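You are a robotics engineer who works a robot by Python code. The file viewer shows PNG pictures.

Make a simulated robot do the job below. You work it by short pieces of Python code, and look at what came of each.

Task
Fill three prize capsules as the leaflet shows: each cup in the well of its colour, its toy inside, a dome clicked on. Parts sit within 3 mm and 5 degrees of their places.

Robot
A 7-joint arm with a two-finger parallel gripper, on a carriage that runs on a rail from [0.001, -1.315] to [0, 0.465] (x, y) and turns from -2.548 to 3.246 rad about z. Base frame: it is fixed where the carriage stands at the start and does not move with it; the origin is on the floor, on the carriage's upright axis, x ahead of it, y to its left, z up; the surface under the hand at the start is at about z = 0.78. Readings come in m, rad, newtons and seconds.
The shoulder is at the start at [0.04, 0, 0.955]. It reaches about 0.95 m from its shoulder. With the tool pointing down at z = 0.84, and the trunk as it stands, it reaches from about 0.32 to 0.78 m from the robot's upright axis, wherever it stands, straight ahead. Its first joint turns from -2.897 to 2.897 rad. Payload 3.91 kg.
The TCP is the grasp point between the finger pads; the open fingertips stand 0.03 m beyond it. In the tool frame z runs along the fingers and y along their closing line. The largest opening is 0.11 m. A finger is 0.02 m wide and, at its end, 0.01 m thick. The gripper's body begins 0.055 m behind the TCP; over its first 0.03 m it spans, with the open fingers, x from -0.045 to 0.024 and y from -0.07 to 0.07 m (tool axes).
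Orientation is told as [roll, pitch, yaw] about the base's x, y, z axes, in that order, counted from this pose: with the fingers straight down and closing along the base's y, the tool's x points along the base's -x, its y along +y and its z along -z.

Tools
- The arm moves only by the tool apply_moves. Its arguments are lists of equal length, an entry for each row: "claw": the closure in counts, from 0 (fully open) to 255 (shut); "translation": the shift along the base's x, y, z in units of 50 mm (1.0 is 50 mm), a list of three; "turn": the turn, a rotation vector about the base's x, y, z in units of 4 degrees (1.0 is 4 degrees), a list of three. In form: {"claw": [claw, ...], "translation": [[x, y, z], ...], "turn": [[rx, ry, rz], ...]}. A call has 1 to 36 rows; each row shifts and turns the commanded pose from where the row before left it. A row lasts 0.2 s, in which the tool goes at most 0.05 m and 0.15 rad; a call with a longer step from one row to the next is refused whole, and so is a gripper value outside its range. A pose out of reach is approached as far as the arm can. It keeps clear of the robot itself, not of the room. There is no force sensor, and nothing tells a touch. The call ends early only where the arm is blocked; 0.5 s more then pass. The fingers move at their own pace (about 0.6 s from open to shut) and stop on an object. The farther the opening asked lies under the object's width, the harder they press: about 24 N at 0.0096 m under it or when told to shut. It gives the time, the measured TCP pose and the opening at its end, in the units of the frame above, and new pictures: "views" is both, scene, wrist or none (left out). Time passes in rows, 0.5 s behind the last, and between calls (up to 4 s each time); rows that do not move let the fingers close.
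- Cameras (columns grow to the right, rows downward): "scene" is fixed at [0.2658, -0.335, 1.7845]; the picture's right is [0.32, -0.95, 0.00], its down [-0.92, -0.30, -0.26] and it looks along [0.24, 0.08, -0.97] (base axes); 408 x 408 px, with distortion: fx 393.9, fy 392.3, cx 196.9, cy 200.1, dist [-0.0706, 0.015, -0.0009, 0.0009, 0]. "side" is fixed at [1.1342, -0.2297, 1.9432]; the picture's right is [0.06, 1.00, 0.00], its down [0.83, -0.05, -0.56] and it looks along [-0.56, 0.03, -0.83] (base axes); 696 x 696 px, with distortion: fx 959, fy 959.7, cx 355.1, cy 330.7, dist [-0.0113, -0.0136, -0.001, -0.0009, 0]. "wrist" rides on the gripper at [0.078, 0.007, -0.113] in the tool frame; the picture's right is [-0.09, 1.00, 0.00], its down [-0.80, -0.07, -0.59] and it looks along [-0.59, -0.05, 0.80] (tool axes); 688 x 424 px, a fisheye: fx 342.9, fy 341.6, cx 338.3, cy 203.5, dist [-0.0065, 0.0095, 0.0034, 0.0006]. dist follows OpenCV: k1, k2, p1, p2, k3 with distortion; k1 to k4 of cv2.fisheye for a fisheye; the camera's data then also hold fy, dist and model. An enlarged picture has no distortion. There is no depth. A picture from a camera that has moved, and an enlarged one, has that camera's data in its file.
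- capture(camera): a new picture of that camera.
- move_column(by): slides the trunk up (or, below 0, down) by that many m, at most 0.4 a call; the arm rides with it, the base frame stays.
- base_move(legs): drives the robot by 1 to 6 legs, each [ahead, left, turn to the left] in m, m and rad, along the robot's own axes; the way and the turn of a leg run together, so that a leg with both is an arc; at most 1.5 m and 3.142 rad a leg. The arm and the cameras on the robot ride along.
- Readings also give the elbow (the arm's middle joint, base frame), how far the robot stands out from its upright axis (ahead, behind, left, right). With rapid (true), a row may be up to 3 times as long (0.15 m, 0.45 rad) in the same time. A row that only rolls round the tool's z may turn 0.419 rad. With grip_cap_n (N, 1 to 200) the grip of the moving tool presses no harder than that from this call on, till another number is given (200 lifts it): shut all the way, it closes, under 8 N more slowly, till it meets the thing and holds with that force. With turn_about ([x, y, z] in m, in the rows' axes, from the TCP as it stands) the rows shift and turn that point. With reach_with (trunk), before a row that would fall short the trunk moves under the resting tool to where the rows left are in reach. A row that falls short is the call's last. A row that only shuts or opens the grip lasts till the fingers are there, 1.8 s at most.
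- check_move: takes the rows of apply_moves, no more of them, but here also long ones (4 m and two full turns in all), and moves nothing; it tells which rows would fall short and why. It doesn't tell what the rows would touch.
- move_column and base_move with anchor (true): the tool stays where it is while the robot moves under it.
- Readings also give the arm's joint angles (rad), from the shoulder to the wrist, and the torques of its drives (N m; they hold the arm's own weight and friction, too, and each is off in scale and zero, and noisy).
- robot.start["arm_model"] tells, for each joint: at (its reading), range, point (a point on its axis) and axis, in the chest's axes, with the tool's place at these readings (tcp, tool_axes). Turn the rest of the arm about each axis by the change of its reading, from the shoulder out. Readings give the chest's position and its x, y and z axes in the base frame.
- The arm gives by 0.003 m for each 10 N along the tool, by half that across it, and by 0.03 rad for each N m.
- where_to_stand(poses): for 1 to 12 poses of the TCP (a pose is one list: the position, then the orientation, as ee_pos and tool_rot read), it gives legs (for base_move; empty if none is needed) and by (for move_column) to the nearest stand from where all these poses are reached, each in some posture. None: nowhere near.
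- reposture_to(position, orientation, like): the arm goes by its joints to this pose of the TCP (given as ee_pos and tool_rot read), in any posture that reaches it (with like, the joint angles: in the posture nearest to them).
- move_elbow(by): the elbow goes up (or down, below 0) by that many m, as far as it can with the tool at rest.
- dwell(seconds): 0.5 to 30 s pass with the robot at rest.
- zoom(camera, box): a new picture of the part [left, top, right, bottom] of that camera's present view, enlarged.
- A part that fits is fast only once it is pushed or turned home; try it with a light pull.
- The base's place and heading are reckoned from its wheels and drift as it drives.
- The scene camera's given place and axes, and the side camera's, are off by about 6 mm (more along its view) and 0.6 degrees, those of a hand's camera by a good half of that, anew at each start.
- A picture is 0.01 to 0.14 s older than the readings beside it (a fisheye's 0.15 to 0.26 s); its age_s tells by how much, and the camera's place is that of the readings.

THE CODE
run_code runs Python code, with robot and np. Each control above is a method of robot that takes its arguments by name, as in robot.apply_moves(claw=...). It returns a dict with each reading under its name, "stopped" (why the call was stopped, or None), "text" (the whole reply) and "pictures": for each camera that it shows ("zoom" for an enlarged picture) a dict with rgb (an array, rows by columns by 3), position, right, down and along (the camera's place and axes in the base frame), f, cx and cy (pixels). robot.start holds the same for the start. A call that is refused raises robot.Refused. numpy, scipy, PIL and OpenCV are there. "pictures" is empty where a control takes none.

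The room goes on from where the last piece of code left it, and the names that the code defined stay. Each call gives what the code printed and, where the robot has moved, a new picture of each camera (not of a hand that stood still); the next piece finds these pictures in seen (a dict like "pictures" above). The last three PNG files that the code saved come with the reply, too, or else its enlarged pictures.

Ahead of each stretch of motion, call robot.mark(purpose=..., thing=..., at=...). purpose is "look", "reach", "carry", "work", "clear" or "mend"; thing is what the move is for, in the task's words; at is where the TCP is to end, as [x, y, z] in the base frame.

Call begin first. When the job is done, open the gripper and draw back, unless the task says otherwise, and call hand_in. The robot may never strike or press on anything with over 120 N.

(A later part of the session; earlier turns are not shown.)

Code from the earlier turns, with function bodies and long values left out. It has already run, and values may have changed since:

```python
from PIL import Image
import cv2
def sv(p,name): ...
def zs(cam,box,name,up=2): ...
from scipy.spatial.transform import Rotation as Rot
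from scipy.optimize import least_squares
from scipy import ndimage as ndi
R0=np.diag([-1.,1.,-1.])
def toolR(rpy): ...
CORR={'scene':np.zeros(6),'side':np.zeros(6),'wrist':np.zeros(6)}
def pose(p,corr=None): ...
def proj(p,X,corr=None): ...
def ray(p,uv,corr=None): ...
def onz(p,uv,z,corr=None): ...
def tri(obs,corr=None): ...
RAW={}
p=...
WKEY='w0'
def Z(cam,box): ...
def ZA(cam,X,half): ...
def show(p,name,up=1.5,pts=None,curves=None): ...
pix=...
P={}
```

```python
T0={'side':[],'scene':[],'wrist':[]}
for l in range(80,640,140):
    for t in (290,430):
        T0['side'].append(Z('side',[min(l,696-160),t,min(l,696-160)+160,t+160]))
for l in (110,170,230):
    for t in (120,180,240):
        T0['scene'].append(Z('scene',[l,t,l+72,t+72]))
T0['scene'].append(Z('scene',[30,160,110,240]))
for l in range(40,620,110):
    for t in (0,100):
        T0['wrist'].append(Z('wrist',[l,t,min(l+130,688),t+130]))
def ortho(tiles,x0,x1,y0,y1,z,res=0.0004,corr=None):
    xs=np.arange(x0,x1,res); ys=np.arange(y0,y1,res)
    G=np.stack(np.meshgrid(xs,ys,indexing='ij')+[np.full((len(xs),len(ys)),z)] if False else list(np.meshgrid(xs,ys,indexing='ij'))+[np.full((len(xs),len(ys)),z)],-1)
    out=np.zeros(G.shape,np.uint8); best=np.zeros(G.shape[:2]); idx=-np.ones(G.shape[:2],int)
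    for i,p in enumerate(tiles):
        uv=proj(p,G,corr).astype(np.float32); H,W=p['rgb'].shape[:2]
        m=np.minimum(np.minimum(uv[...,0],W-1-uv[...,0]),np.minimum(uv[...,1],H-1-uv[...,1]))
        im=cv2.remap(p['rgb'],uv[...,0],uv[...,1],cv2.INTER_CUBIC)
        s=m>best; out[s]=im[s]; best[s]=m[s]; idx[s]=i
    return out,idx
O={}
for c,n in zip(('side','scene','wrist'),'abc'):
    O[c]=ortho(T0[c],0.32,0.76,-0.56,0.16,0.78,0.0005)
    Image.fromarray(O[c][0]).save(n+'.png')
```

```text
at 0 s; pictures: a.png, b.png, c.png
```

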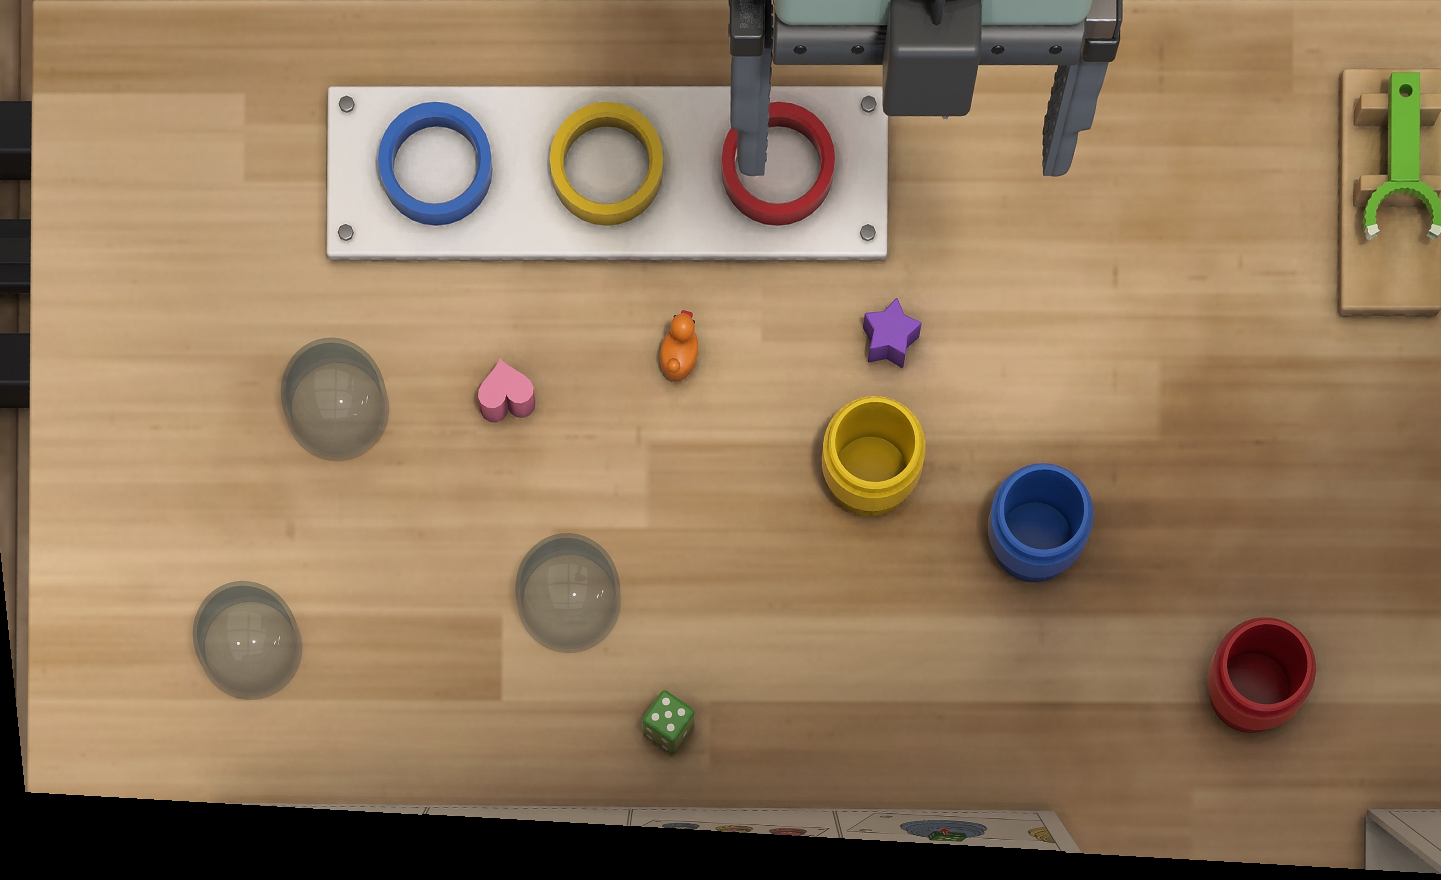

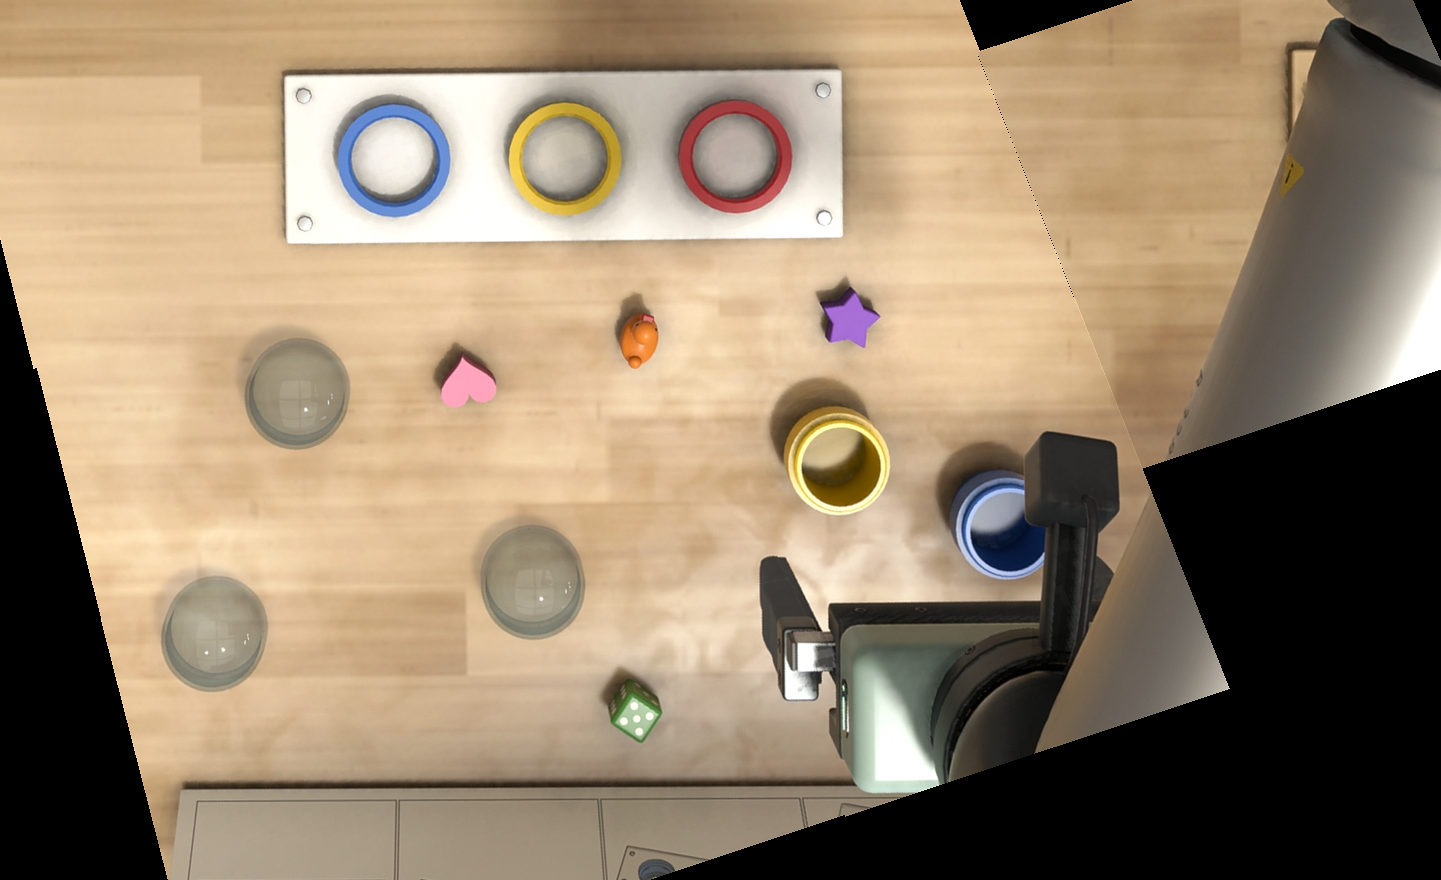

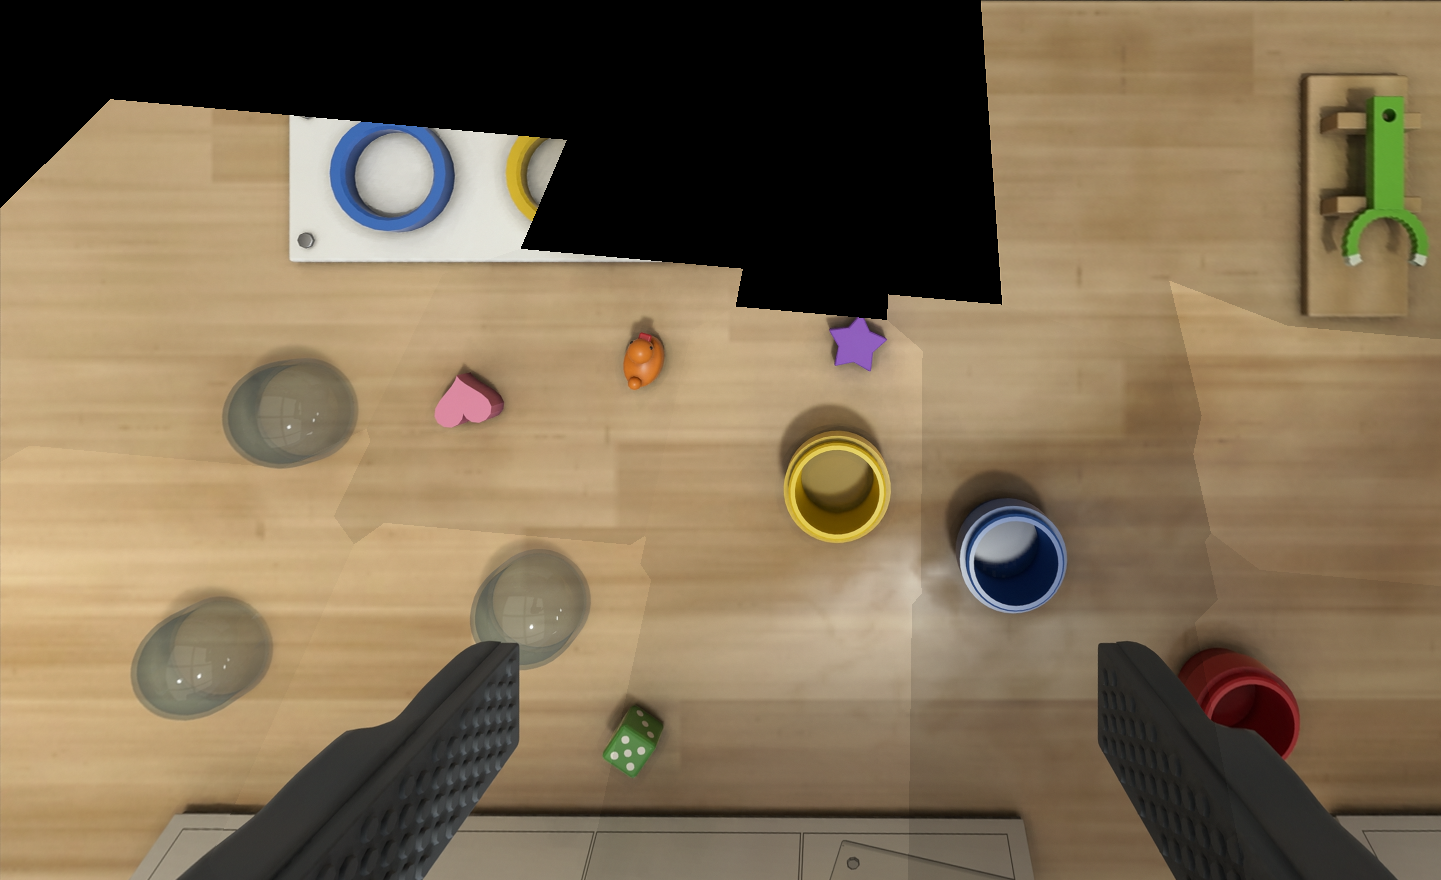

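```python
ee0=np.array(robot.start['ee_pos']); Rt0=toolR(robot.start['tool_rot'])
def tips(ee,Rt,w,hx=0.01):
    return np.array([ee+Rt@np.array([sx*hx,sy*w/2,0.03]) for sy in(-1,1) for sx in (-1,1)])
tp=tips(ee0,Rt0,0.1102)
F0={}
ims=[]
for c,h in (('side',30),('wrist',45)):
    row=[]
    for i in (0,1):
        p=ZA(c,tp[2*i:2*i+2].mean(0),h); F0[c,i]=p
        row.append(show(p,None,1,pts=tp)[:688,:688])
    ims.append(np.hstack(row))
Image.fromarray(ims[0]).save('a.png');Image.fromarray(ims[1]).save('b.png')
p=ZA('scene',tp[:2].mean(0),20);F0['scene',0]=p;show(p,'c.png',2,pts=tp);
```

```text
at 0 s; pictures: a.png, b.png, c.png
```

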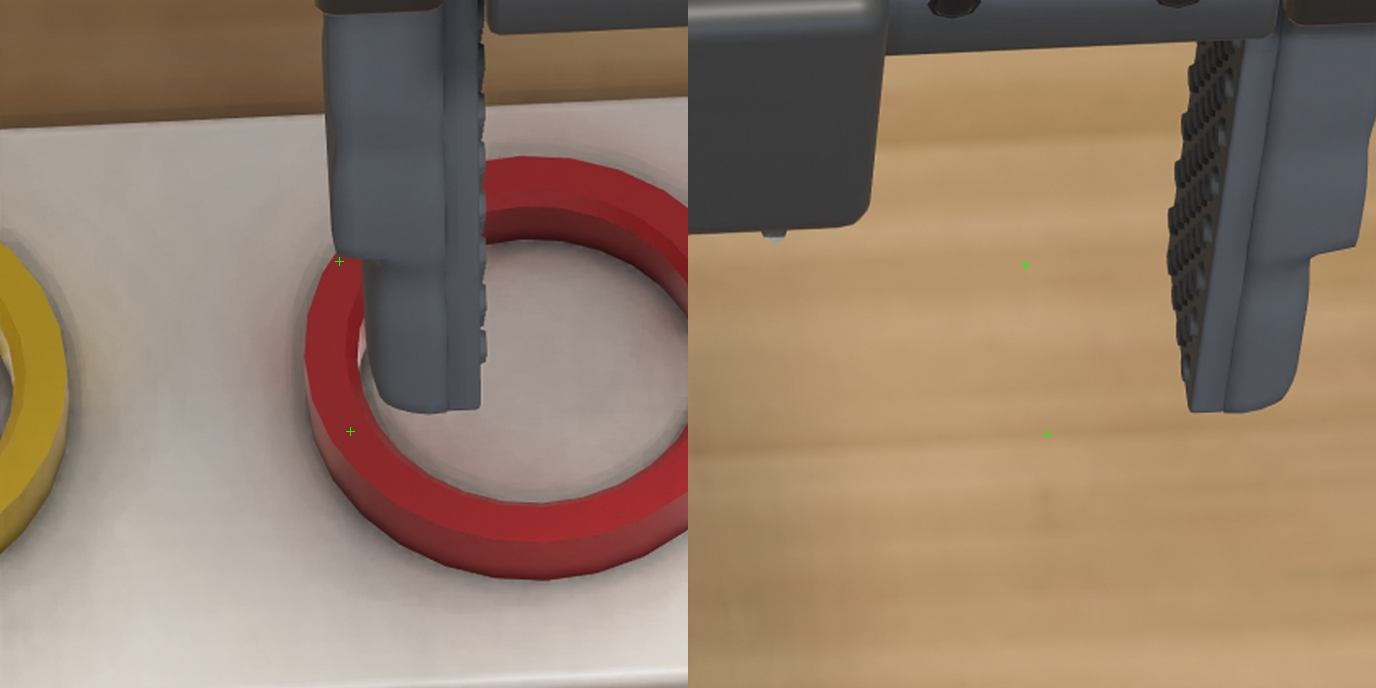

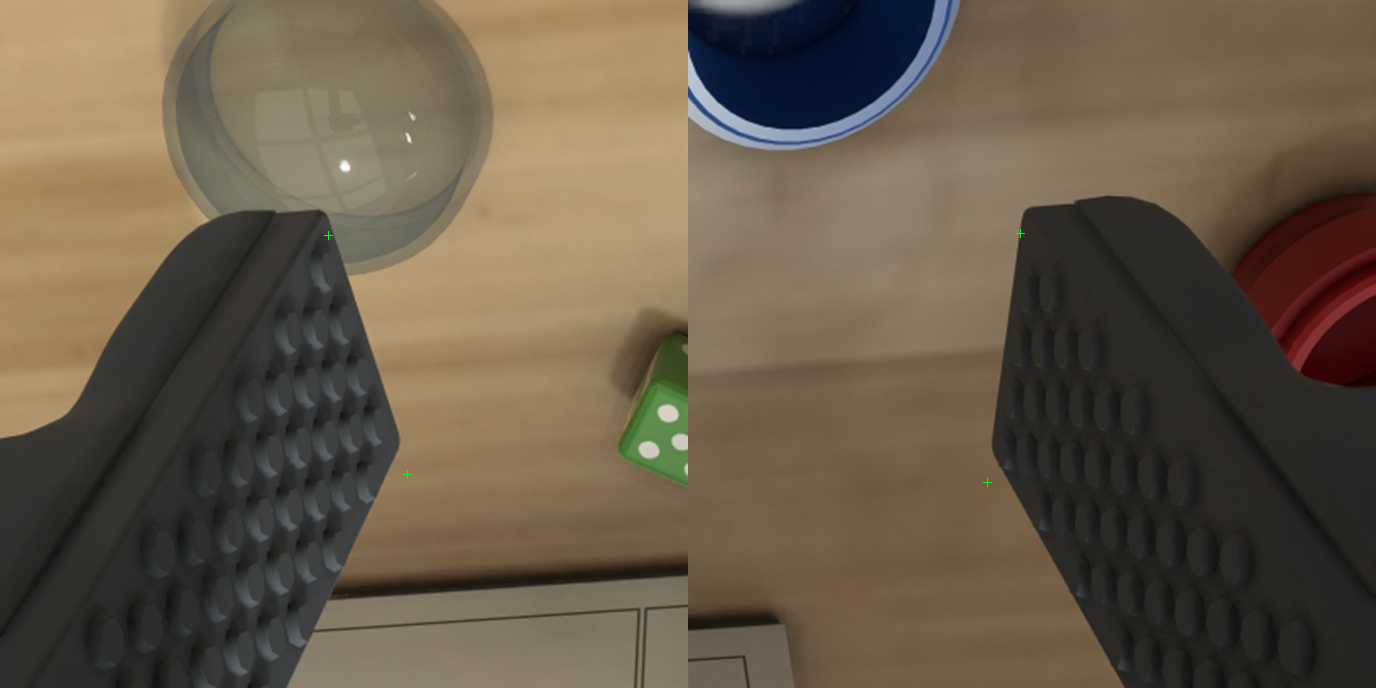

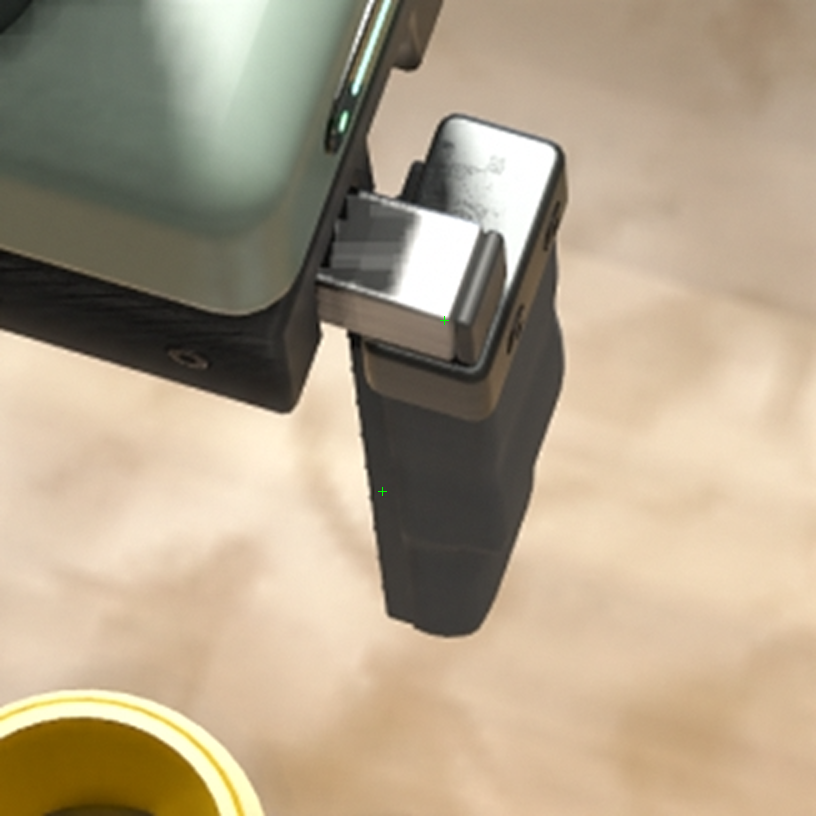

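```python
def o2obs(c,col,row,z=0.78):
    X=np.array([0.32+row*0.0005,-0.56+col*0.0005,z]); i=O[c][1][int(row),int(col)]
    p=T0[c][i]; return (p,proj(p,X,{k:np.zeros(6) for k in ('side','scene','wrist')}))
man={'bBL':{'side':(345,232),'scene':(304,223),'wrist':(306,240)},'bTL':{'side':(346,104),'scene':(303,96)},
'bTR':{'side':(868,104),'scene':(823,90)},'bBR':{'side':(868,232),'scene':(824,218)},
'pip':{'side':(668,714),'scene':(636,718),'wrist':(628,753)},'star':{'side':(892,329),'scene':(851,319),'wrist':(858,345)},
'heart':{'side':(501,359),'scene':(464,358),'wrist':(461,375)},'hole':{'side':(1406,90),'wrist':(1389,115)}}
PTS=[dict(obs=[o2obs(c,*u) for c,u in d.items()],sig=0.0006,table=False,name=k) for k,d in man.items()]
FING=[(F0['side',0],(480,409),-1,-1),(F0['side',1],(503,411),-1,1),(F0['wrist',0],(325,208),1,-1),(F0['wrist',0],(402,442),-1,-1),
(F0['wrist',1],(336,205),1,1),(F0['wrist',1],(303,448),-1,1),(F0['scene',0],(193.7,307.7),1,-1)]
FING=[dict(p=p,uv=uv,sx=sx,sy=sy,ee=ee0,Rt=Rt0,w=0.1102,key='w0') for p,uv,sx,sy in FING]
G={'zt':0.78,'hx':0.0098,'dy':0.0004,'dz':0.0}
KEYS=['w0']
def bundle(PTS,FING,verbose=True,sp=0.0005,sr=0.002):
    names=['scene','side','wrist']+KEYS
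    def unpack(v):
        return {n:v[6*i:6*i+6] for i,n in enumerate(names)}, v[6*len(names):]
    # pre-compute camera-frame rays
    allp={}; rows=[]
    zero={k:np.zeros(6) for k in names}
    for j,pt in enumerate(PTS):
        for p,uv in pt['obs']:
            k=(p['cam'],p.get('key')); allp.setdefault(k,p)
            C,d=ray(p,np.array(uv,float),zero); _,R=pose(p,zero)
            rows.append((j,k,R.T@d))
    ks=list(allp); J=np.array([r[0] for r in rows]); K=np.array([ks.index(r[1]) for r in rows]); D=np.array([r[2] for r in rows])
    sig=np.array([pt['sig'] for pt in PTS]); tab=np.array([pt['table'] for pt in PTS])
    def pts(corr,g):
        ps=[pose(allp[k],corr) for k in ks]
        C=np.array([q[0] for q in ps])[K]; d=np.einsum('nij,nj->ni',np.array([q[1] for q in ps])[K],D)
        M=np.eye(3)[None]-d[:,:,None]*d[:,None,:]
        A=np.zeros((len(PTS),3,3));b=np.zeros((len(PTS),3))
        np.add.at(A,J,M);np.add.at(b,J,np.einsum('nij,nj->ni',M,C))
        A[tab,2,2]+=1e4; b[tab,2]+=1e4*g[0]
        X=np.linalg.solve(A,b[...,None])[...,0]
        return X,np.einsum('nij,nj->ni',M,X[J]-C)
    def fing(corr,g):
        out=[]
        for f in FING:
            X=f['ee']+f['Rt']@np.array([f['sx']*g[1],f['sy']*(f['w']/2+g[2]),0.03+g[3]])
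            ex=corr[f['key']]; Cw=f['ee']+f['Rt']@np.array([0.078,0.007,-0.113])
            X=Cw+ex[:3]+Rot.from_rotvec(ex[3:]).apply(X-Cw)
            C,d=ray(f['p'],np.array(f['uv'],float),corr); e=(X-C)-d*np.dot(X-C,d); out.append(e)
        return np.array(out)
    def res(v):
        corr,g=unpack(v); X,e=pts(corr,g)
        r=[(e/sig[J,None]).ravel(),fing(corr,g).ravel()/0.0004]
        for n in ('scene','side'): r+= [corr[n][:3]/np.array([0.005,0.005,0.008]),corr[n][3:]/0.008]
        r+=[corr['wrist'][:3]/0.003,corr['wrist'][3:]/0.005]
        for n in KEYS: r+=[corr[n][:3]/sp,corr[n][3:]/sr]
        r+=[[(g[0]-0.78)/0.01,(g[1]-0.0098)/0.0005,(g[2]-0.0004)/0.0005,g[3]/0.0007]]
        return np.concatenate(r)
    v0=np.concatenate([CORR.get(n,np.zeros(6)) for n in names]+[[G['zt'],G['hx'],G['dy'],G['dz']]])
    s=least_squares(res,v0,loss='soft_l1',f_scale=2.0,x_scale=0.001,diff_step=None)
    corr,g=unpack(s.x); X,e=pts(corr,g)
    for n in names: CORR[n]=corr[n].copy()
    G.update(zt=g[0],hx=g[1],dy=g[2],dz=g[3])
    sd=np.sqrt(np.diag(np.linalg.inv(s.jac.T@s.jac)))
    for j,pt in enumerate(PTS): pt['X']=X[j]; pt['e']=np.linalg.norm(e[J==j],axis=1).max()
    if verbose:
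        np.set_printoptions(suppress=True,linewidth=150)
        for i,n in enumerate(names): print(n,(corr[n]*1000).round(1),'+-',(sd[6*i:6*i+6]*1000).round(1))
        print('g',g.round(4),sd[-4:].round(4),'n',len(PTS),'med e mm',np.median([pt['e'] for pt in PTS])*1000)
        print('fing',(np.linalg.norm(fing(corr,g),axis=1)*1000).round(2))
    return s
bundle(PTS,FING)
for pt in PTS: print(pt['name'],pt['X'].round(4),round(pt['e']*1000,2))
```

```text
scene [-2.1 -3.2 -1.1 11.1  1.6 10.2] +- [2.9 3.3 4.5 3.9 3.3 3.6]
side [-2.7  1.1  2.4 -0.9 -9.6 -0.1] +- [3.4 3.7 5.5 3.3 3.  3.5]
wrist [-0.4  2.2 -0.6 -0.2  2.2 -0.2] +- [0.6 0.7 1.1 3.5 3.2 2.6]
w0 [-0.  -0.   0.   0.2  0.1  0.6] +- [0.5 0.5 0.5 1.9 1.9 1.9]
g [0.78   0.0097 0.0005 0.0001] [0.01   0.0002 0.0003 0.0007] n 8 med e mm 0.17353890261618132
fing [0.03 0.04 0.03 0.04 0.04 0.09 0.08]
bBL [ 0.4424 -0.402   0.7878] 0.2
bTL [ 0.379  -0.4018  0.7877] 0.05
bTR [ 0.3788 -0.1429  0.7875] 0.05
bBR [ 0.4425 -0.1428  0.7881] 0.17
pip [ 0.6862 -0.2402  0.8007] 0.18
star [ 0.4927 -0.1309  0.7919] 0.51
heart [ 0.5085 -0.3233  0.7936] 0.6
hole [0.384 0.117 0.806] 0.01
at 0 s; pictures: none, as the robot has not moved
```

```python
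def patch(p,X,half=0.008,res=0.00025):
    a=np.arange(-half,half+res/2,res)
    Gd=np.stack(list(np.meshgrid(X[0]+a,X[1]+a,indexing='ij'))+[np.full((len(a),len(a)),X[2])],-1)
    uv=proj(p,Gd).astype(np.float32); H,W=p['rgb'].shape[:2]
    if uv.min()<1 or uv[...,0].max()>W-2 or uv[...,1].max()>H-2: return None
    if 'g' not in p: p['g']=cv2.GaussianBlur(p['rgb'].astype(np.float32),(0,0),0.8)
    return cv2.remap(p['g'],uv[...,0],uv[...,1],cv2.INTER_LINEAR)
def hp(im,res=0.00025):
    g=np.log(im.mean(-1)+5)
    return cv2.GaussianBlur(g,(0,0),0.0005/res)-cv2.GaussianBlur(g,(0,0),0.002/res)
def best_tile(tiles,X,half):
    b=None;bm=0
    for p in tiles:
        C,R=pose(p)
        if np.dot(X-C,R[:,2])<0.02: continue
        uv=proj(p,X+np.array([[1,1,0],[1,-1,0],[-1,1,0],[-1,-1,0]])*half); H,W=p['rgb'].shape[:2]
        m=min(uv.min(),W-1-uv[:,0].max(),H-1-uv[:,1].max())
        if m>bm: bm=m;b=p
    return b
def woodish(im):
    r,g,b=im[...,0],im[...,1],im[...,2]
    return ((r>g)&(g>b)&(r>70)&(b/r>0.35)&(b/r<0.88)&(g/r>0.66)&(g/r<0.93)).mean()>0.995
def match(pa,pb,X,half=0.010,srch=0.003,res=0.00025,wood=True):
    A=patch(pa,X,half+0.002,res); B=patch(pb,X,half+srch+0.002,res)
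    if A is None or B is None: return None
    if wood and not (woodish(A) and woodish(B)): return None
    m=int(round(0.002/res)); A=hp(A,res)[m:-m,m:-m]; B=hp(B,res)[m:-m,m:-m]
    c=cv2.matchTemplate(B,A,cv2.TM_CCOEFF_NORMED); i,j=np.unravel_index(c.argmax(),c.shape)
    if i<2 or j<2 or i>c.shape[0]-3 or j>c.shape[1]-3: return None
    Hs=np.array([[c[i+2,j]+c[i-2,j]-2*c[i,j],(c[i+2,j+2]+c[i-2,j-2]-c[i+2,j-2]-c[i-2,j+2])/4],[0,c[i,j+2]+c[i,j-2]-2*c[i,j]]])/4;Hs[1,0]=Hs[0,1]
    gr=np.array([c[i+1,j]-c[i-1,j],c[i,j+1]-c[i,j-1]])/2
    ev=np.linalg.eigvalsh(-Hs)
    if ev[0]<=0: return None
    d=(np.array([i,j])-np.linalg.solve(Hs,gr)-(np.array(c.shape)-1)/2)*res
    return d,c[i,j],ev[0]
# candidate corners from the side view
def cands():
    res=0.0005; im,idx=ortho(T0['side'],0.33,0.73,-0.54,0.15,G['zt'],res)
    g=hp(im.astype(np.float32),res); gy,gx=np.gradient(g); s=10
    a,b,c=[cv2.GaussianBlur(q,(0,0),s) for q in (gx*gx,gx*gy,gy*gy)]
    l=(a+c)/2-np.sqrt(((a-c)/2)**2+b*b)
    mx=(l==ndi.maximum_filter(l,31))&(idx>=0)
    return [np.array([0.33+i*res,-0.54+j*res,G['zt']]) for i,j in zip(*np.nonzero(mx))]
CAND=cands(); print(len(CAND))
TP=[]
for X in CAND:
    pa=best_tile(T0['side'],X,0.013)
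    if pa is None: continue
    obs=[(pa,proj(pa,X))]; info=[]
    for c in ('scene','wrist'):
        pb=best_tile(T0[c],X,0.016)
        if pb is None: continue
        m=match(pa,pb,X)
        if m and m[1]>0.7 and m[2]>0.002:
            obs.append((pb,proj(pb,X+np.r_[m[0],0]))); info.append((c,(m[0]*1000).round(2),round(float(m[1]),2),round(float(m[2]),4)))
    if len(obs)>1: TP.append(dict(obs=obs,sig=0.0003,table=True,name='t')); print(X.round(3),info)
```

```text
[ 0.6 , -0.15]), 0.97, 0.0023)]
[0.39  0.036 0.78 ] [('scene', array([ 0.56, -0.02]), 0.98, 0.0029), ('wrist', array([-0.69, -0.85]), 0.98, 0.0027)]
[0.408 0.037 0.78 ] [('scene', array([ 0.64, -0.03]), 0.92, 0.0061), ('wrist', array([-0.54, -0.62]), 0.92, 0.0059)]
[ 0.41  -0.452  0.78 ] [('scene', array([0.45, 0.03]), 0.99, 0.018), ('wrist', array([ 0.34, -1.37]), 0.99, 0.0174)]
[ 0.411 -0.509  0.78 ] [('scene', array([0.47, 0.04]), 0.97, 0.0032), ('wrist', array([ 0.44, -1.41]), 0.98, 0.0037)]
[ 0.412 -0.54   0.78 ] [('scene', array([0.35, 0.1 ]), 0.97, 0.0078)]
[ 0.414 -0.48   0.78 ] [('scene', array([0.42, 0.12]), 0.97, 0.0037), ('wrist', array([ 0.37, -1.4 ]), 0.98, 0.0035)]
[0.421 0.023 0.78 ] [('scene', array([0.51, 0.04]), 0.89, 0.0101), ('wrist', array([-0.59, -0.73]), 0.91, 0.0093)]
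[0.44  0.003 0.78 ] [('scene', array([0.63, 0.11]), 0.95, 0.0055), ('wrist', array([-0.52, -0.83]), 0.97, 0.0049)]
[ 0.442 -0.487  0.78 ] [('scene', array([0.37, 0.1 ]), 0.98, 0.003), ('wrist', array([ 0.46, -1.37]), 0.99, 0.0024)]
[ 0.444 -0.519  0.78 ] [('scene', array([0.36, 0.13]), 0.97, 0.0034), ('wrist', array([ 0.5 , -1.41]), 0.98, 0.0034)]
[0.448 0.042 0.78 ] [('scene', array([0.59, 0.1 ]), 0.98, 0.0197), ('wrist', array([-0.59, -0.63]), 0.97, 0.0168)]
[ 0.448 -0.021  0.78 ] [('wrist', array([-0.39, -0.75]), 0.98, 0.0214)]
[ 0.459 -0.466  0.78 ] [('scene', array([0.3 , 0.17]), 0.97, 0.0051), ('wrist', array([ 0.44, -1.34]), 0.97, 0.0049)]
[ 0.464 -0.509  0.78 ] [('scene', array([ 0.46, -0.03]), 0.96, 0.0104), ('wrist', array([ 0.55, -1.33]), 0.97, 0.0106)]
[ 0.468 -0.074  0.78 ] [('scene', array([ 0.58, -0.05]), 0.94, 0.0034)]
[ 0.468 -0.018  0.78 ] [('wrist', array([-0.44, -0.7 ]), 0.98, 0.024)]
[ 0.471 -0.484  0.78 ] [('scene', array([0.44, 0.06]), 0.95, 0.007), ('wrist', array([ 0.48, -1.26]), 0.94, 0.0066)]
[ 0.48  -0.297  0.78 ] [('wrist', array([ 0.29, -0.93]), 0.98, 0.0022)]
[ 0.489 -0.514  0.78 ] [('wrist', array([ 0.51, -1.3 ]), 0.95, 0.0087)]
[0.489 0.042 0.78 ] [('scene', array([0.68, 0.25]), 0.96, 0.0044), ('wrist', array([-0.44, -0.55]), 0.97, 0.0035)]
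[ 0.49  -0.192  0.78 ] [('scene', array([0.77, 0.08]), 0.87, 0.0156)]
[ 0.495 -0.482  0.78 ] [('scene', array([0.65, 0.06]), 0.96, 0.0067), ('wrist', array([ 0.57, -1.21]), 0.98, 0.0066)]
[ 0.504 -0.019  0.78 ] [('wrist', array([-0.12, -0.41]), 0.97, 0.0216)]
[ 0.509 -0.075  0.78 ] [('scene', array([0.53, 0.14]), 0.9, 0.0238), ('wrist', array([-0.16, -0.48]), 0.94, 0.0273)]
[ 0.511 -0.183  0.78 ] [('scene', array([0.76, 0.45]), 0.79, 0.0068), ('wrist', array([ 0.14, -0.65]), 0.97, 0.0063)]
[0.512 0.008 0.78 ] [('wrist', array([-0.2 , -0.37]), 0.97, 0.0141)]
[ 0.514 -0.477  0.78 ] [('scene', array([0.73, 0.07]), 0.93, 0.0049), ('wrist', array([ 0.6 , -1.17]), 0.96, 0.0047)]
[ 0.516 -0.02   0.78 ] [('wrist', array([-0.12, -0.4 ]), 0.94, 0.0279)]
[0.522 0.038 0.78 ] [('wrist', array([-0.46, -0.53]), 0.94, 0.0042)]
[0.524 0.1   0.78 ] [('wrist', array([-0.34, -0.31]), 0.85, 0.0074)]
[ 0.531 -0.519  0.78 ] [('wrist', array([ 0.69, -1.21]), 0.98, 0.005)]
[0.532 0.003 0.78 ] [('wrist', array([-0.08, -0.31]), 0.97, 0.0103)]
[ 0.535 -0.496  0.78 ] [('scene', array([0.67, 0.29]), 0.96, 0.0053), ('wrist', array([ 0.67, -1.24]), 0.98, 0.0051)]
[0.536 0.123 0.78 ] [('wrist', array([-0.26, -0.02]), 0.85, 0.0165)]
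[0.538 0.149 0.78 ] [('wrist', array([-0.4 ,  0.01]), 0.82, 0.0127)]
[ 0.539 -0.25   0.78 ] [('scene', array([0.74, 0.26]), 0.98, 0.0198), ('wrist', array([ 0.33, -0.73]), 0.99, 0.0208)]
[ 0.54  -0.285  0.78 ] [('scene', array([0.67, 0.16]), 0.94, 0.0049), ('wrist', array([ 0.35, -0.76]), 0.99, 0.0057)]
[0.542 0.052 0.78 ] [('wrist', array([-0.23, -0.21]), 0.97, 0.008)]
[0.554 0.146 0.78 ] [('wrist', array([-0.35,  0.13]), 0.9, 0.004)]
[0.554 0.103 0.78 ] [('wrist', array([-0.26,  0.18]), 0.89, 0.0032)]
[0.554 0.082 0.78 ] [('wrist', array([-0.27, -0.11]), 0.9, 0.0051)]
[ 0.558 -0.324  0.78 ] [('scene', array([0.79, 0.18]), 0.94, 0.015), ('wrist', array([ 0.57, -0.81]), 0.96, 0.0155)]
[ 0.558 -0.528  0.78 ] [('wrist', array([ 0.84, -1.22]), 0.97, 0.0051)]
[ 0.56 -0.51  0.78] [('wrist', array([ 0.77, -0.98]), 0.98, 0.0041)]
[ 0.567 -0.268  0.78 ] [('scene', array([0.8 , 0.31]), 0.93, 0.0143), ('wrist', array([ 0.42, -0.62]), 0.98, 0.0143)]
[ 0.568 -0.359  0.78 ] [('scene', array([0.83, 0.18]), 0.89, 0.0053), ('wrist', array([ 0.57, -0.81]), 0.97, 0.0074)]
[ 0.568 -0.456  0.78 ] [('scene', array([0.64, 0.2 ]), 0.88, 0.0054), ('wrist', array([ 0.68, -0.92]), 0.96, 0.0045)]
[ 0.573 -0.481  0.78 ] [('scene', array([ 0.69, -0.06]), 0.78, 0.0064), ('wrist', array([ 0.79, -1.11]), 0.95, 0.0059)]
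[ 0.575 -0.406  0.78 ] [('scene', array([0.74, 0.21]), 0.93, 0.0097), ('wrist', array([ 0.68, -0.84]), 0.97, 0.0105)]
[ 0.578 -0.23   0.78 ] [('wrist', array([ 0.33, -0.51]), 0.98, 0.0027)]
[0.581 0.022 0.78 ] [('wrist', array([-0.12, -0.53]), 0.9, 0.0032)]
[ 0.582 -0.502  0.78 ] [('wrist', array([ 0.86, -1.07]), 0.98, 0.0058)]
[ 0.582 -0.432  0.78 ] [('scene', array([0.67, 0.27]), 0.96, 0.0225), ('wrist', array([ 0.74, -0.92]), 0.98, 0.0225)]
[0.582 0.116 0.78 ] [('wrist', array([-0.26,  0.13]), 0.93, 0.0044)]
[ 0.584 -0.192  0.78 ] [('scene', array([0.54, 0.34]), 0.7, 0.0049), ('wrist', array([ 0.37, -0.47]), 0.94, 0.0064)]
[0.584 0.06  0.78 ] [('wrist', array([-0.14, -0.25]), 0.93, 0.0036)]
[ 0.584 -0.21   0.78 ] [('scene', array([0.57, 0.33]), 0.73, 0.004), ('wrist', array([ 0.32, -0.45]), 0.96, 0.0045)]
[0.584 0.098 0.78 ] [('wrist', array([-0.12,  0.06]), 0.93, 0.0042)]
[ 0.588 -0.365  0.78 ] [('scene', array([0.78, 0.26]), 0.97, 0.0063), ('wrist', array([ 0.71, -0.74]), 0.99, 0.0076)]
[ 0.588 -0.54   0.78 ] [('wrist', array([ 0.92, -1.07]), 0.97, 0.007)]
[0.6   0.117 0.78 ] [('wrist', array([-0.11, -0.  ]), 0.95, 0.0029)]
[0.602 0.095 0.78 ] [('wrist', array([0.  , 0.02]), 0.91, 0.0058)]
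[ 0.602 -0.201  0.78 ] [('scene', array([0.72, 0.29]), 0.74, 0.003), ('wrist', array([ 0.38, -0.4 ]), 0.97, 0.0036)]
[0.602 0.03  0.78 ] [('wrist', array([-0.05, -0.15]), 0.87, 0.0074)]
[0.603 0.002 0.78 ] [('wrist', array([ 0.01, -0.11]), 0.89, 0.0045)]
[ 0.609 -0.376  0.78 ] [('scene', array([0.79, 0.18]), 0.91, 0.0162), ('wrist', array([ 0.86, -0.79]), 0.94, 0.0178)]
[ 0.609 -0.167  0.78 ] [('wrist', array([ 0.17, -0.17]), 0.86, 0.0066)]
[0.609 0.075 0.78 ] [('wrist', array([-0.04,  0.07]), 0.85, 0.005)]
[ 0.61  -0.238  0.78 ] [('scene', array([0.74, 0.28]), 0.77, 0.003), ('wrist', array([ 0.47, -0.48]), 0.97, 0.0029)]
[ 0.61 -0.22  0.78] [('wrist', array([ 0.54, -0.29]), 0.98, 0.0021)]
[ 0.611 -0.353  0.78 ] [('wrist', array([ 0.74, -0.66]), 0.94, 0.015)]
[ 0.612 -0.54   0.78 ] [('wrist', array([ 1.03, -0.99]), 0.98, 0.0026)]
[0.614 0.129 0.78 ] [('wrist', array([-0.16,  0.17]), 0.97, 0.0039)]
[0.614 0.149 0.78 ] [('wrist', array([-0.24,  0.2 ]), 0.97, 0.0028)]
[ 0.616 -0.515  0.78 ] [('wrist', array([ 0.94, -1.02]), 0.98, 0.0021)]
[ 0.624 -0.188  0.78 ] [('wrist', array([ 0.47, -0.29]), 0.96, 0.0083)]
[ 0.643 -0.508  0.78 ] [('wrist', array([ 1. , -0.8]), 0.97, 0.0096)]
[ 0.643 -0.332  0.78 ] [('scene', array([0.82, 0.35]), 0.98, 0.0122)]
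[ 0.65  -0.167  0.78 ] [('wrist', array([ 0.64, -0.09]), 0.8, 0.0107)]
[0.653 0.139 0.78 ] [('wrist', array([-0.04,  0.16]), 0.95, 0.0041)]
[ 0.654 -0.531  0.78 ] [('wrist', array([ 1.09, -0.94]), 0.98, 0.0043)]
[ 0.656 -0.032  0.78 ] [('wrist', array([ 0.15, -0.04]), 0.79, 0.0058)]
[ 0.668 -0.355  0.78 ] [('scene', array([0.87, 0.42]), 0.98, 0.0024)]
[ 0.669 -0.513  0.78 ] [('wrist', array([ 1.04, -0.81]), 0.98, 0.0024)]
[ 0.67  -0.325  0.78 ] [('scene', array([0.88, 0.4 ]), 0.99, 0.022)]
[ 0.682 -0.181  0.78 ] [('wrist', array([ 0.6 , -0.17]), 0.97, 0.0053)]
[ 0.692 -0.285  0.78 ] [('scene', array([0.72, 0.16]), 0.8, 0.0031), ('wrist', array([ 0.62, -0.44]), 0.84, 0.0024)]
[ 0.692 -0.076  0.78 ] [('wrist', array([0.52, 0.32]), 0.81, 0.0046)]
[ 0.694 -0.05   0.78 ] [('wrist', array([0.41, 0.21]), 0.88, 0.0062)]
[ 0.696 -0.091  0.78 ] [('wrist', array([ 0.69, -0.52]), 0.73, 0.0055)]
at 0 s; pictures: none, as the robot has not moved
```

```python
for pt in PTS: pt['sig']=0.0008
bundle(PTS+TP,FING)
for pt in PTS: print(pt['name'],pt['X'].round(4),round(pt['e']*1000,2))
for k,(a,b,c) in pix.items():
    obs=[(RAW[n],u) for n,u in zip(('side','scene','wrist'),(a,b,c)) if u is not None]
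    X,e=tri(obs); P[k]=X; print(k,X.round(4),np.round(e,4))
V0={}
for k in P:
    for c,h in (('side',32),('scene',20),('wrist',45)):
        uv=proj(RAW[c],P[k])
        if c=='wrist' and uv[1]<0: continue
        V0[k,c]=ZA(c,P[k],h)
def circ(c,r,n=90):
    t=np.linspace(0,2*np.pi,n+1); return np.array(c)+np.stack([r*np.cos(t),r*np.sin(t),0*t],-1)
def strip(ps,name,size=688,**kw):
    ims=[show(p,None,size/p['rgb'].shape[0],**kw)[:size,:size] for p in ps]
    Image.fromarray(np.hstack(ims)).save(name)
strip([V0['cupY','side'],V0['cupY','wrist']],'a.png')
strip([V0['wY','side'],V0['wY','scene']],'b.png')
strip([V0['domeA','side'],V0['domeA','wrist']],'c.png')
```

```text
scene [-2.9 -5.4 -1.8  8.2  2.9  9.6] +- [1.7 1.9 4.  1.8 1.5 2.7]
side [  0.2   2.8   2.1   0.7 -12.4  -0.1] +- [2.  1.3 5.3 0.9 1.7 2.3]
wrist [-0.1  2.3 -0.4  0.5  0.9  0.2] +- [0.4 0.6 0.9 2.  2.1 2.2]
w0 [-0.1 -0.   0.   0.2  0.3  0.2] +- [0.5 0.5 0.5 1.8 1.9 1.9]
g [0.7807 0.0097 0.0005 0.0001] [0.0016 0.0002 0.0003 0.0007] n 107 med e mm 0.055852235580615806
fing [0.03 0.09 0.1  0.12 0.03 0.03 0.25]
bBL [ 0.4417 -0.4028  0.7873] 0.14
bTL [ 0.3783 -0.4027  0.7878] 0.01
bTR [ 0.378  -0.1437  0.7876] 0.11
bBR [ 0.4418 -0.1436  0.788 ] 0.16
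pip [ 0.6858 -0.2406  0.8004] 0.37
star [ 0.4922 -0.1314  0.7919] 0.86
heart [ 0.508  -0.3239  0.7932] 0.63
hole [0.3848 0.1154 0.8082] 0.07
star [ 0.4913 -0.1325  0.7913] [0.0004 0.001  0.0011]
duck [ 0.4997 -0.2366  0.7931] [0.0005 0.0014 0.0016]
die [ 0.6844 -0.2405  0.7967] [0.001  0.0011 0.0012]
heart [ 0.5211 -0.3218  0.7926] [0.0005 0.0011 0.0006]
cupY [ 0.5584 -0.1419  0.8114] [0.0004 0.0012 0.0013]
cupB [ 0.5889 -0.0604  0.8081] [0.0001 0.0009 0.0009]
cupR [0.6624 0.0502 0.8036] [0.0007 0.0007]
domeA [ 0.5266 -0.4066  0.7919] [0.0009 0.001  0.001 ]
domeB [ 0.6205 -0.2905  0.7903] [0.0004 0.0017 0.0016]
domeC [ 0.6454 -0.4486  0.7911] [0.0007 0.0007 0.0006]
wB [ 0.4105 -0.3576  0.7952] [0.0001 0.0001]
wY [ 0.4101 -0.273   0.7951] [0.0001 0.0001]
wR [ 0.4103 -0.189   0.7955] [0.0006 0.0006]
at 0 s; pictures: a.png, b.png, c.png
```

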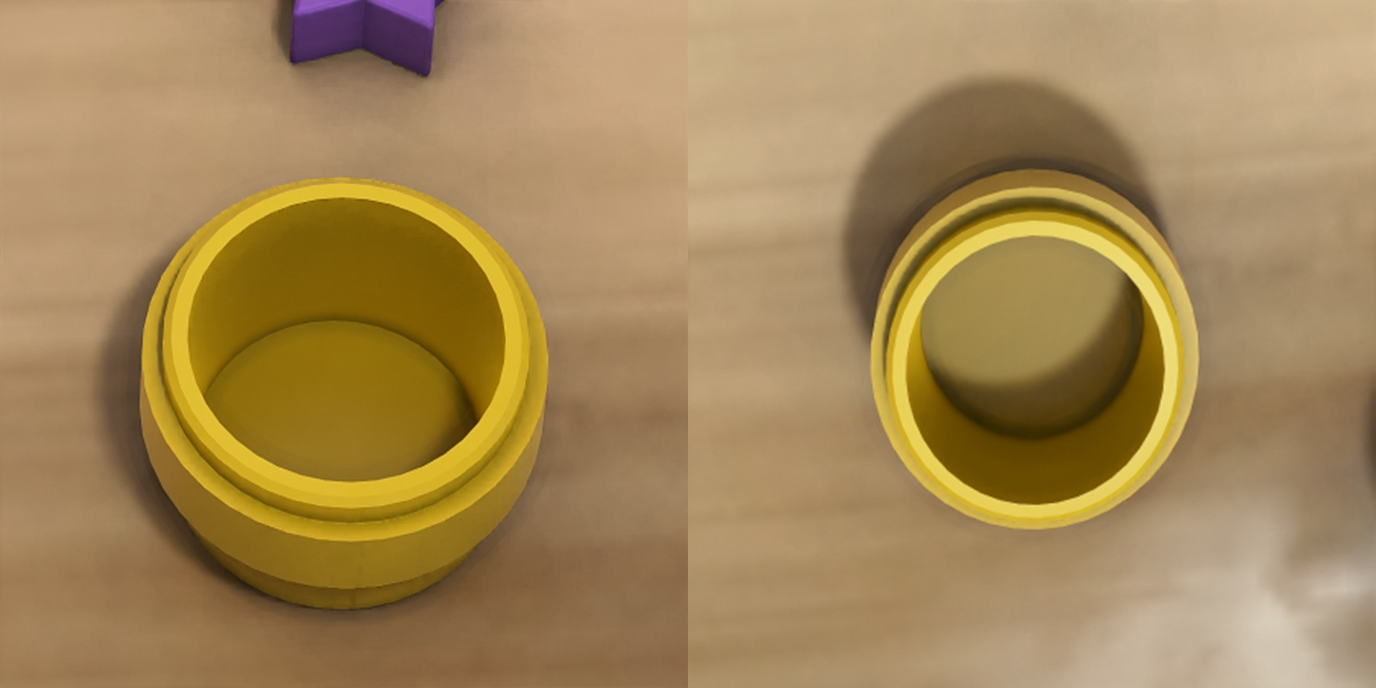

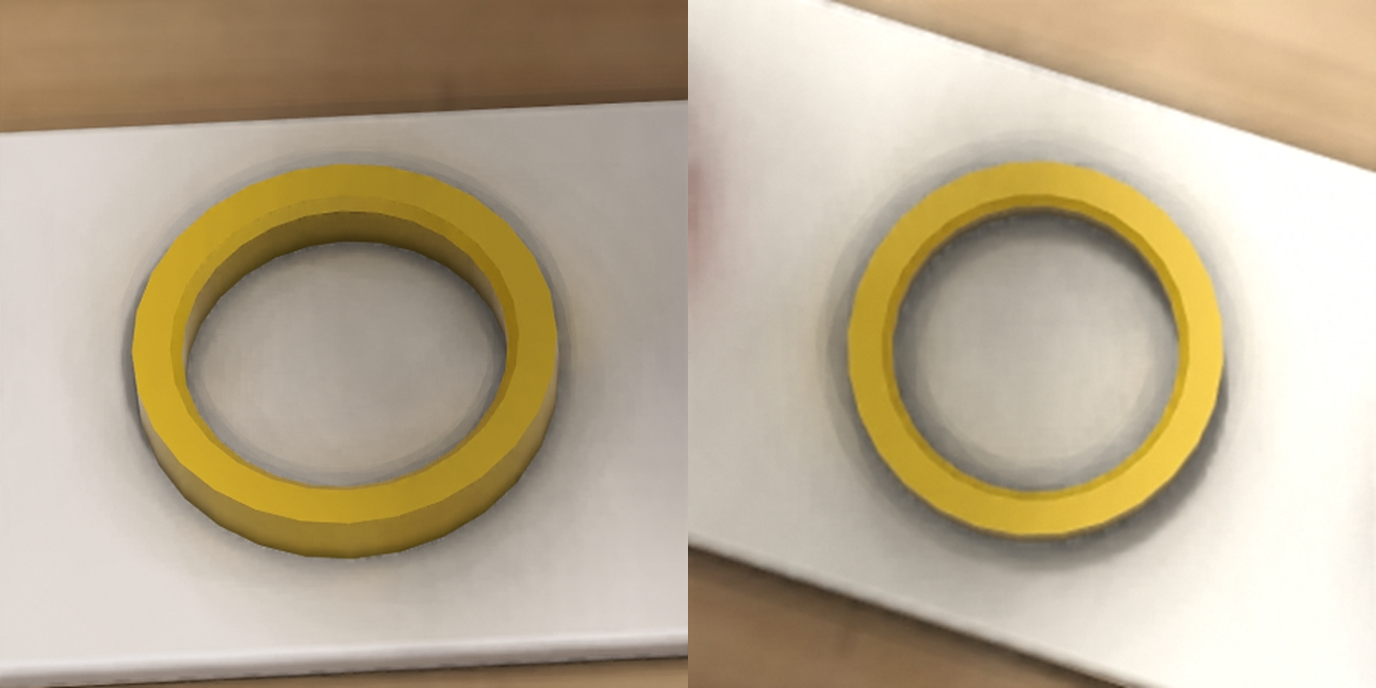

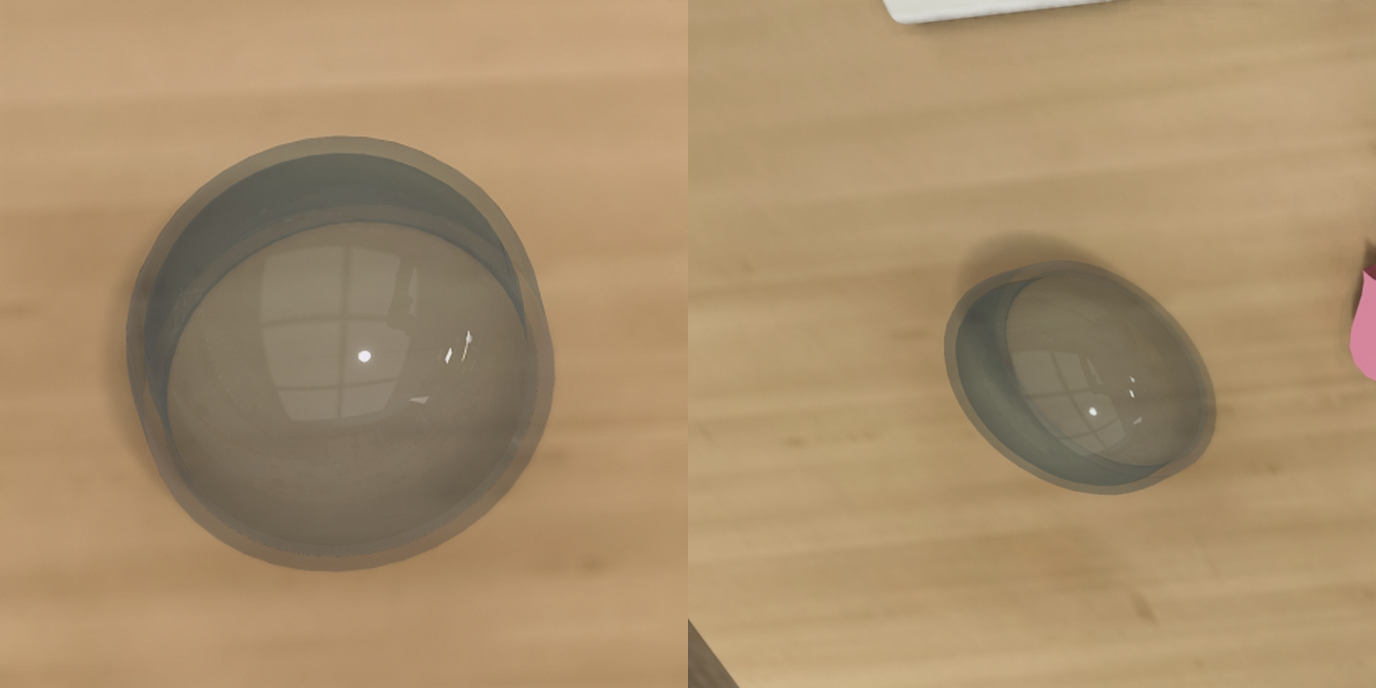

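```python
def gimg(p):
    if 'g' not in p: p['g']=cv2.GaussianBlur(p['rgb'].astype(np.float32),(0,0),0.8)
    return p['g']
def snap(p,uv,nrm,rng,sign=0,thr=1.0):
    s=np.arange(-rng,rng+0.01,0.5); q=(uv[:,None]+nrm[:,None]*s[None,:,None]).astype(np.float32)
    v=cv2.remap(gimg(p),q[...,0],q[...,1],cv2.INTER_LINEAR,borderMode=cv2.BORDER_REPLICATE)
    d=ndi.gaussian_filter1d(v,2.0,axis=1,order=1)*2
    g=np.linalg.norm(d,axis=-1) if sign==0 else sign*d.sum(-1)/1.73
    i=g[:,1:-1].argmax(1)+1; n=np.arange(len(uv))
    a,b,c=g[n,i-1],g[n,i],g[n,i+1]; den=a-2*b+c
    off=s[i]+0.5*np.where(den<0,0.5*(a-c)/np.minimum(den,-1e-9),0).clip(-1,1)
    H,W=p['rgb'].shape[:2]
    ok=(b>thr)&(b>=a)&(b>=c)&(uv[:,0]>rng)&(uv[:,0]<W-rng)&(uv[:,1]>rng)&(uv[:,1]<H-rng)
    return uv+nrm*off[:,None],ok
def fitcirc(views,c,r,rng=(0.0015,0.0008,0.0005),fixz=False,fixr=False,sign=0,arcs=None,thr=1.0,ret=False):
    v=np.r_[c,r].astype(float); v0=v.copy()
    t=np.linspace(0,2*np.pi,120,endpoint=False)
    for rg in rng:
        E=[]
        for k,p in enumerate(views):
            tt=t
            if arcs is not None and arcs[k] is not None:
                tt=np.concatenate([np.radians(np.arange(a,b,3.)) for a,b in arcs[k]])
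            u=np.stack([np.cos(tt),np.sin(tt),0*tt],-1); X=v[:3]+v[3]*u
            uv=proj(p,X); tg=proj(p,X+1e-4*np.stack([-np.sin(tt),np.cos(tt),0*tt],-1))-uv
            n=np.stack([tg[:,1],-tg[:,0]],-1); n/=np.linalg.norm(n,axis=1,keepdims=True)
            n*=np.sign(((proj(p,X+1e-4*u)-uv)*n).sum(1))[:,None]
            sc=np.linalg.norm(tg,axis=1).max()/1e-4
            e,ok=snap(p,uv,n,max(2,rg*sc),sign,thr); 
            if ok.sum(): E.append(ray(p,e[ok]))
        def res(w):
            out=[]
            for C,d in E:
                X=C+d*((w[2]-C[2])/d[:,2])[:,None]; out.append(np.hypot(X[:,0]-w[0],X[:,1]-w[1])-w[3])
            return np.concatenate(out+[[(w[2]-v0[2])*(100 if fixz else 0.001),(w[3]-v0[3])*(100 if fixr else 0.001)]])
        s=least_squares(res,v,loss='cauchy',f_scale=0.00015,x_scale=0.001); v=s.x
    return v,np.median(np.abs(s.fun))*1000,len(s.fun)
CUP={}
for k,vs in (('cupY',('side','scene','wrist')),('cupB',('side','wrist')),('cupR',('side','wrist'))):
    views=[V0[k,c] for c in vs]
    if k=='cupY':
        a=onz(views[0],np.array([[190,338],[506,338],[346,198],[346,483]])*696/688,0.811); print(a.round(4))
        c0=a.mean(0); r0=0.019
    else:
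        c0=onz(RAW['side'],np.array({'cupB':(473.5,465.7),'cupR':(566,515.5)}[k]),CUP['cupY'][2]); r0=CUP['cupY'][3]
    v,e,n=fitcirc(views,c0,r0,rng=(0.002,0.001,0.0005),sign=1); CUP[k]=v; print(k,v.round(4),e,n)
WELL={}
for k in ('wB','wY','wR'):
    views=[V0[k,'side'],V0[k,'scene']]
    v,e,n=fitcirc(views,P[k],0.0275,arcs=[[(100,260)],None],rng=(0.002,0.001,0.0005)); WELL[k]=v; print(k,v.round(4),e,n)
strip([V0['cupB','side'],V0['cupB','wrist']],'a.png',curves=[circ(CUP['cupB'][:3],CUP['cupB'][3])])
strip([V0['cupR','side'],V0['cupR','wrist']],'b.png',curves=[circ(CUP['cupR'][:3],CUP['cupR'][3])])
strip([V0['wY','side'],V0['wY','scene']],'c.png',curves=[circ(WELL['wY'][:3],WELL['wY'][3])])
```

```text
[[ 0.5563 -0.1602  0.811 ]
 [ 0.5585 -0.1216  0.811 ]
 [ 0.5381 -0.1395  0.811 ]
 [ 0.577  -0.1427  0.811 ]]
cupY [ 0.5586 -0.1413  0.8134  0.0193] 0.04229181463060415 362
cupB [ 0.5912 -0.0595  0.8135  0.0193] 0.01821270497785049 242
cupR [0.6658 0.0487 0.8136 0.0194] 0.013235015336711398 195
wB [ 0.4098 -0.3579  0.7952  0.0278] 0.03781130712314333 176
wY [ 0.4098 -0.2733  0.7951  0.0278] 0.042632115993227956 176
wR [ 0.4097 -0.1887  0.7951  0.0279] 0.04103261181853321 163
at 0 s; pictures: a.png, b.png, c.png
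```

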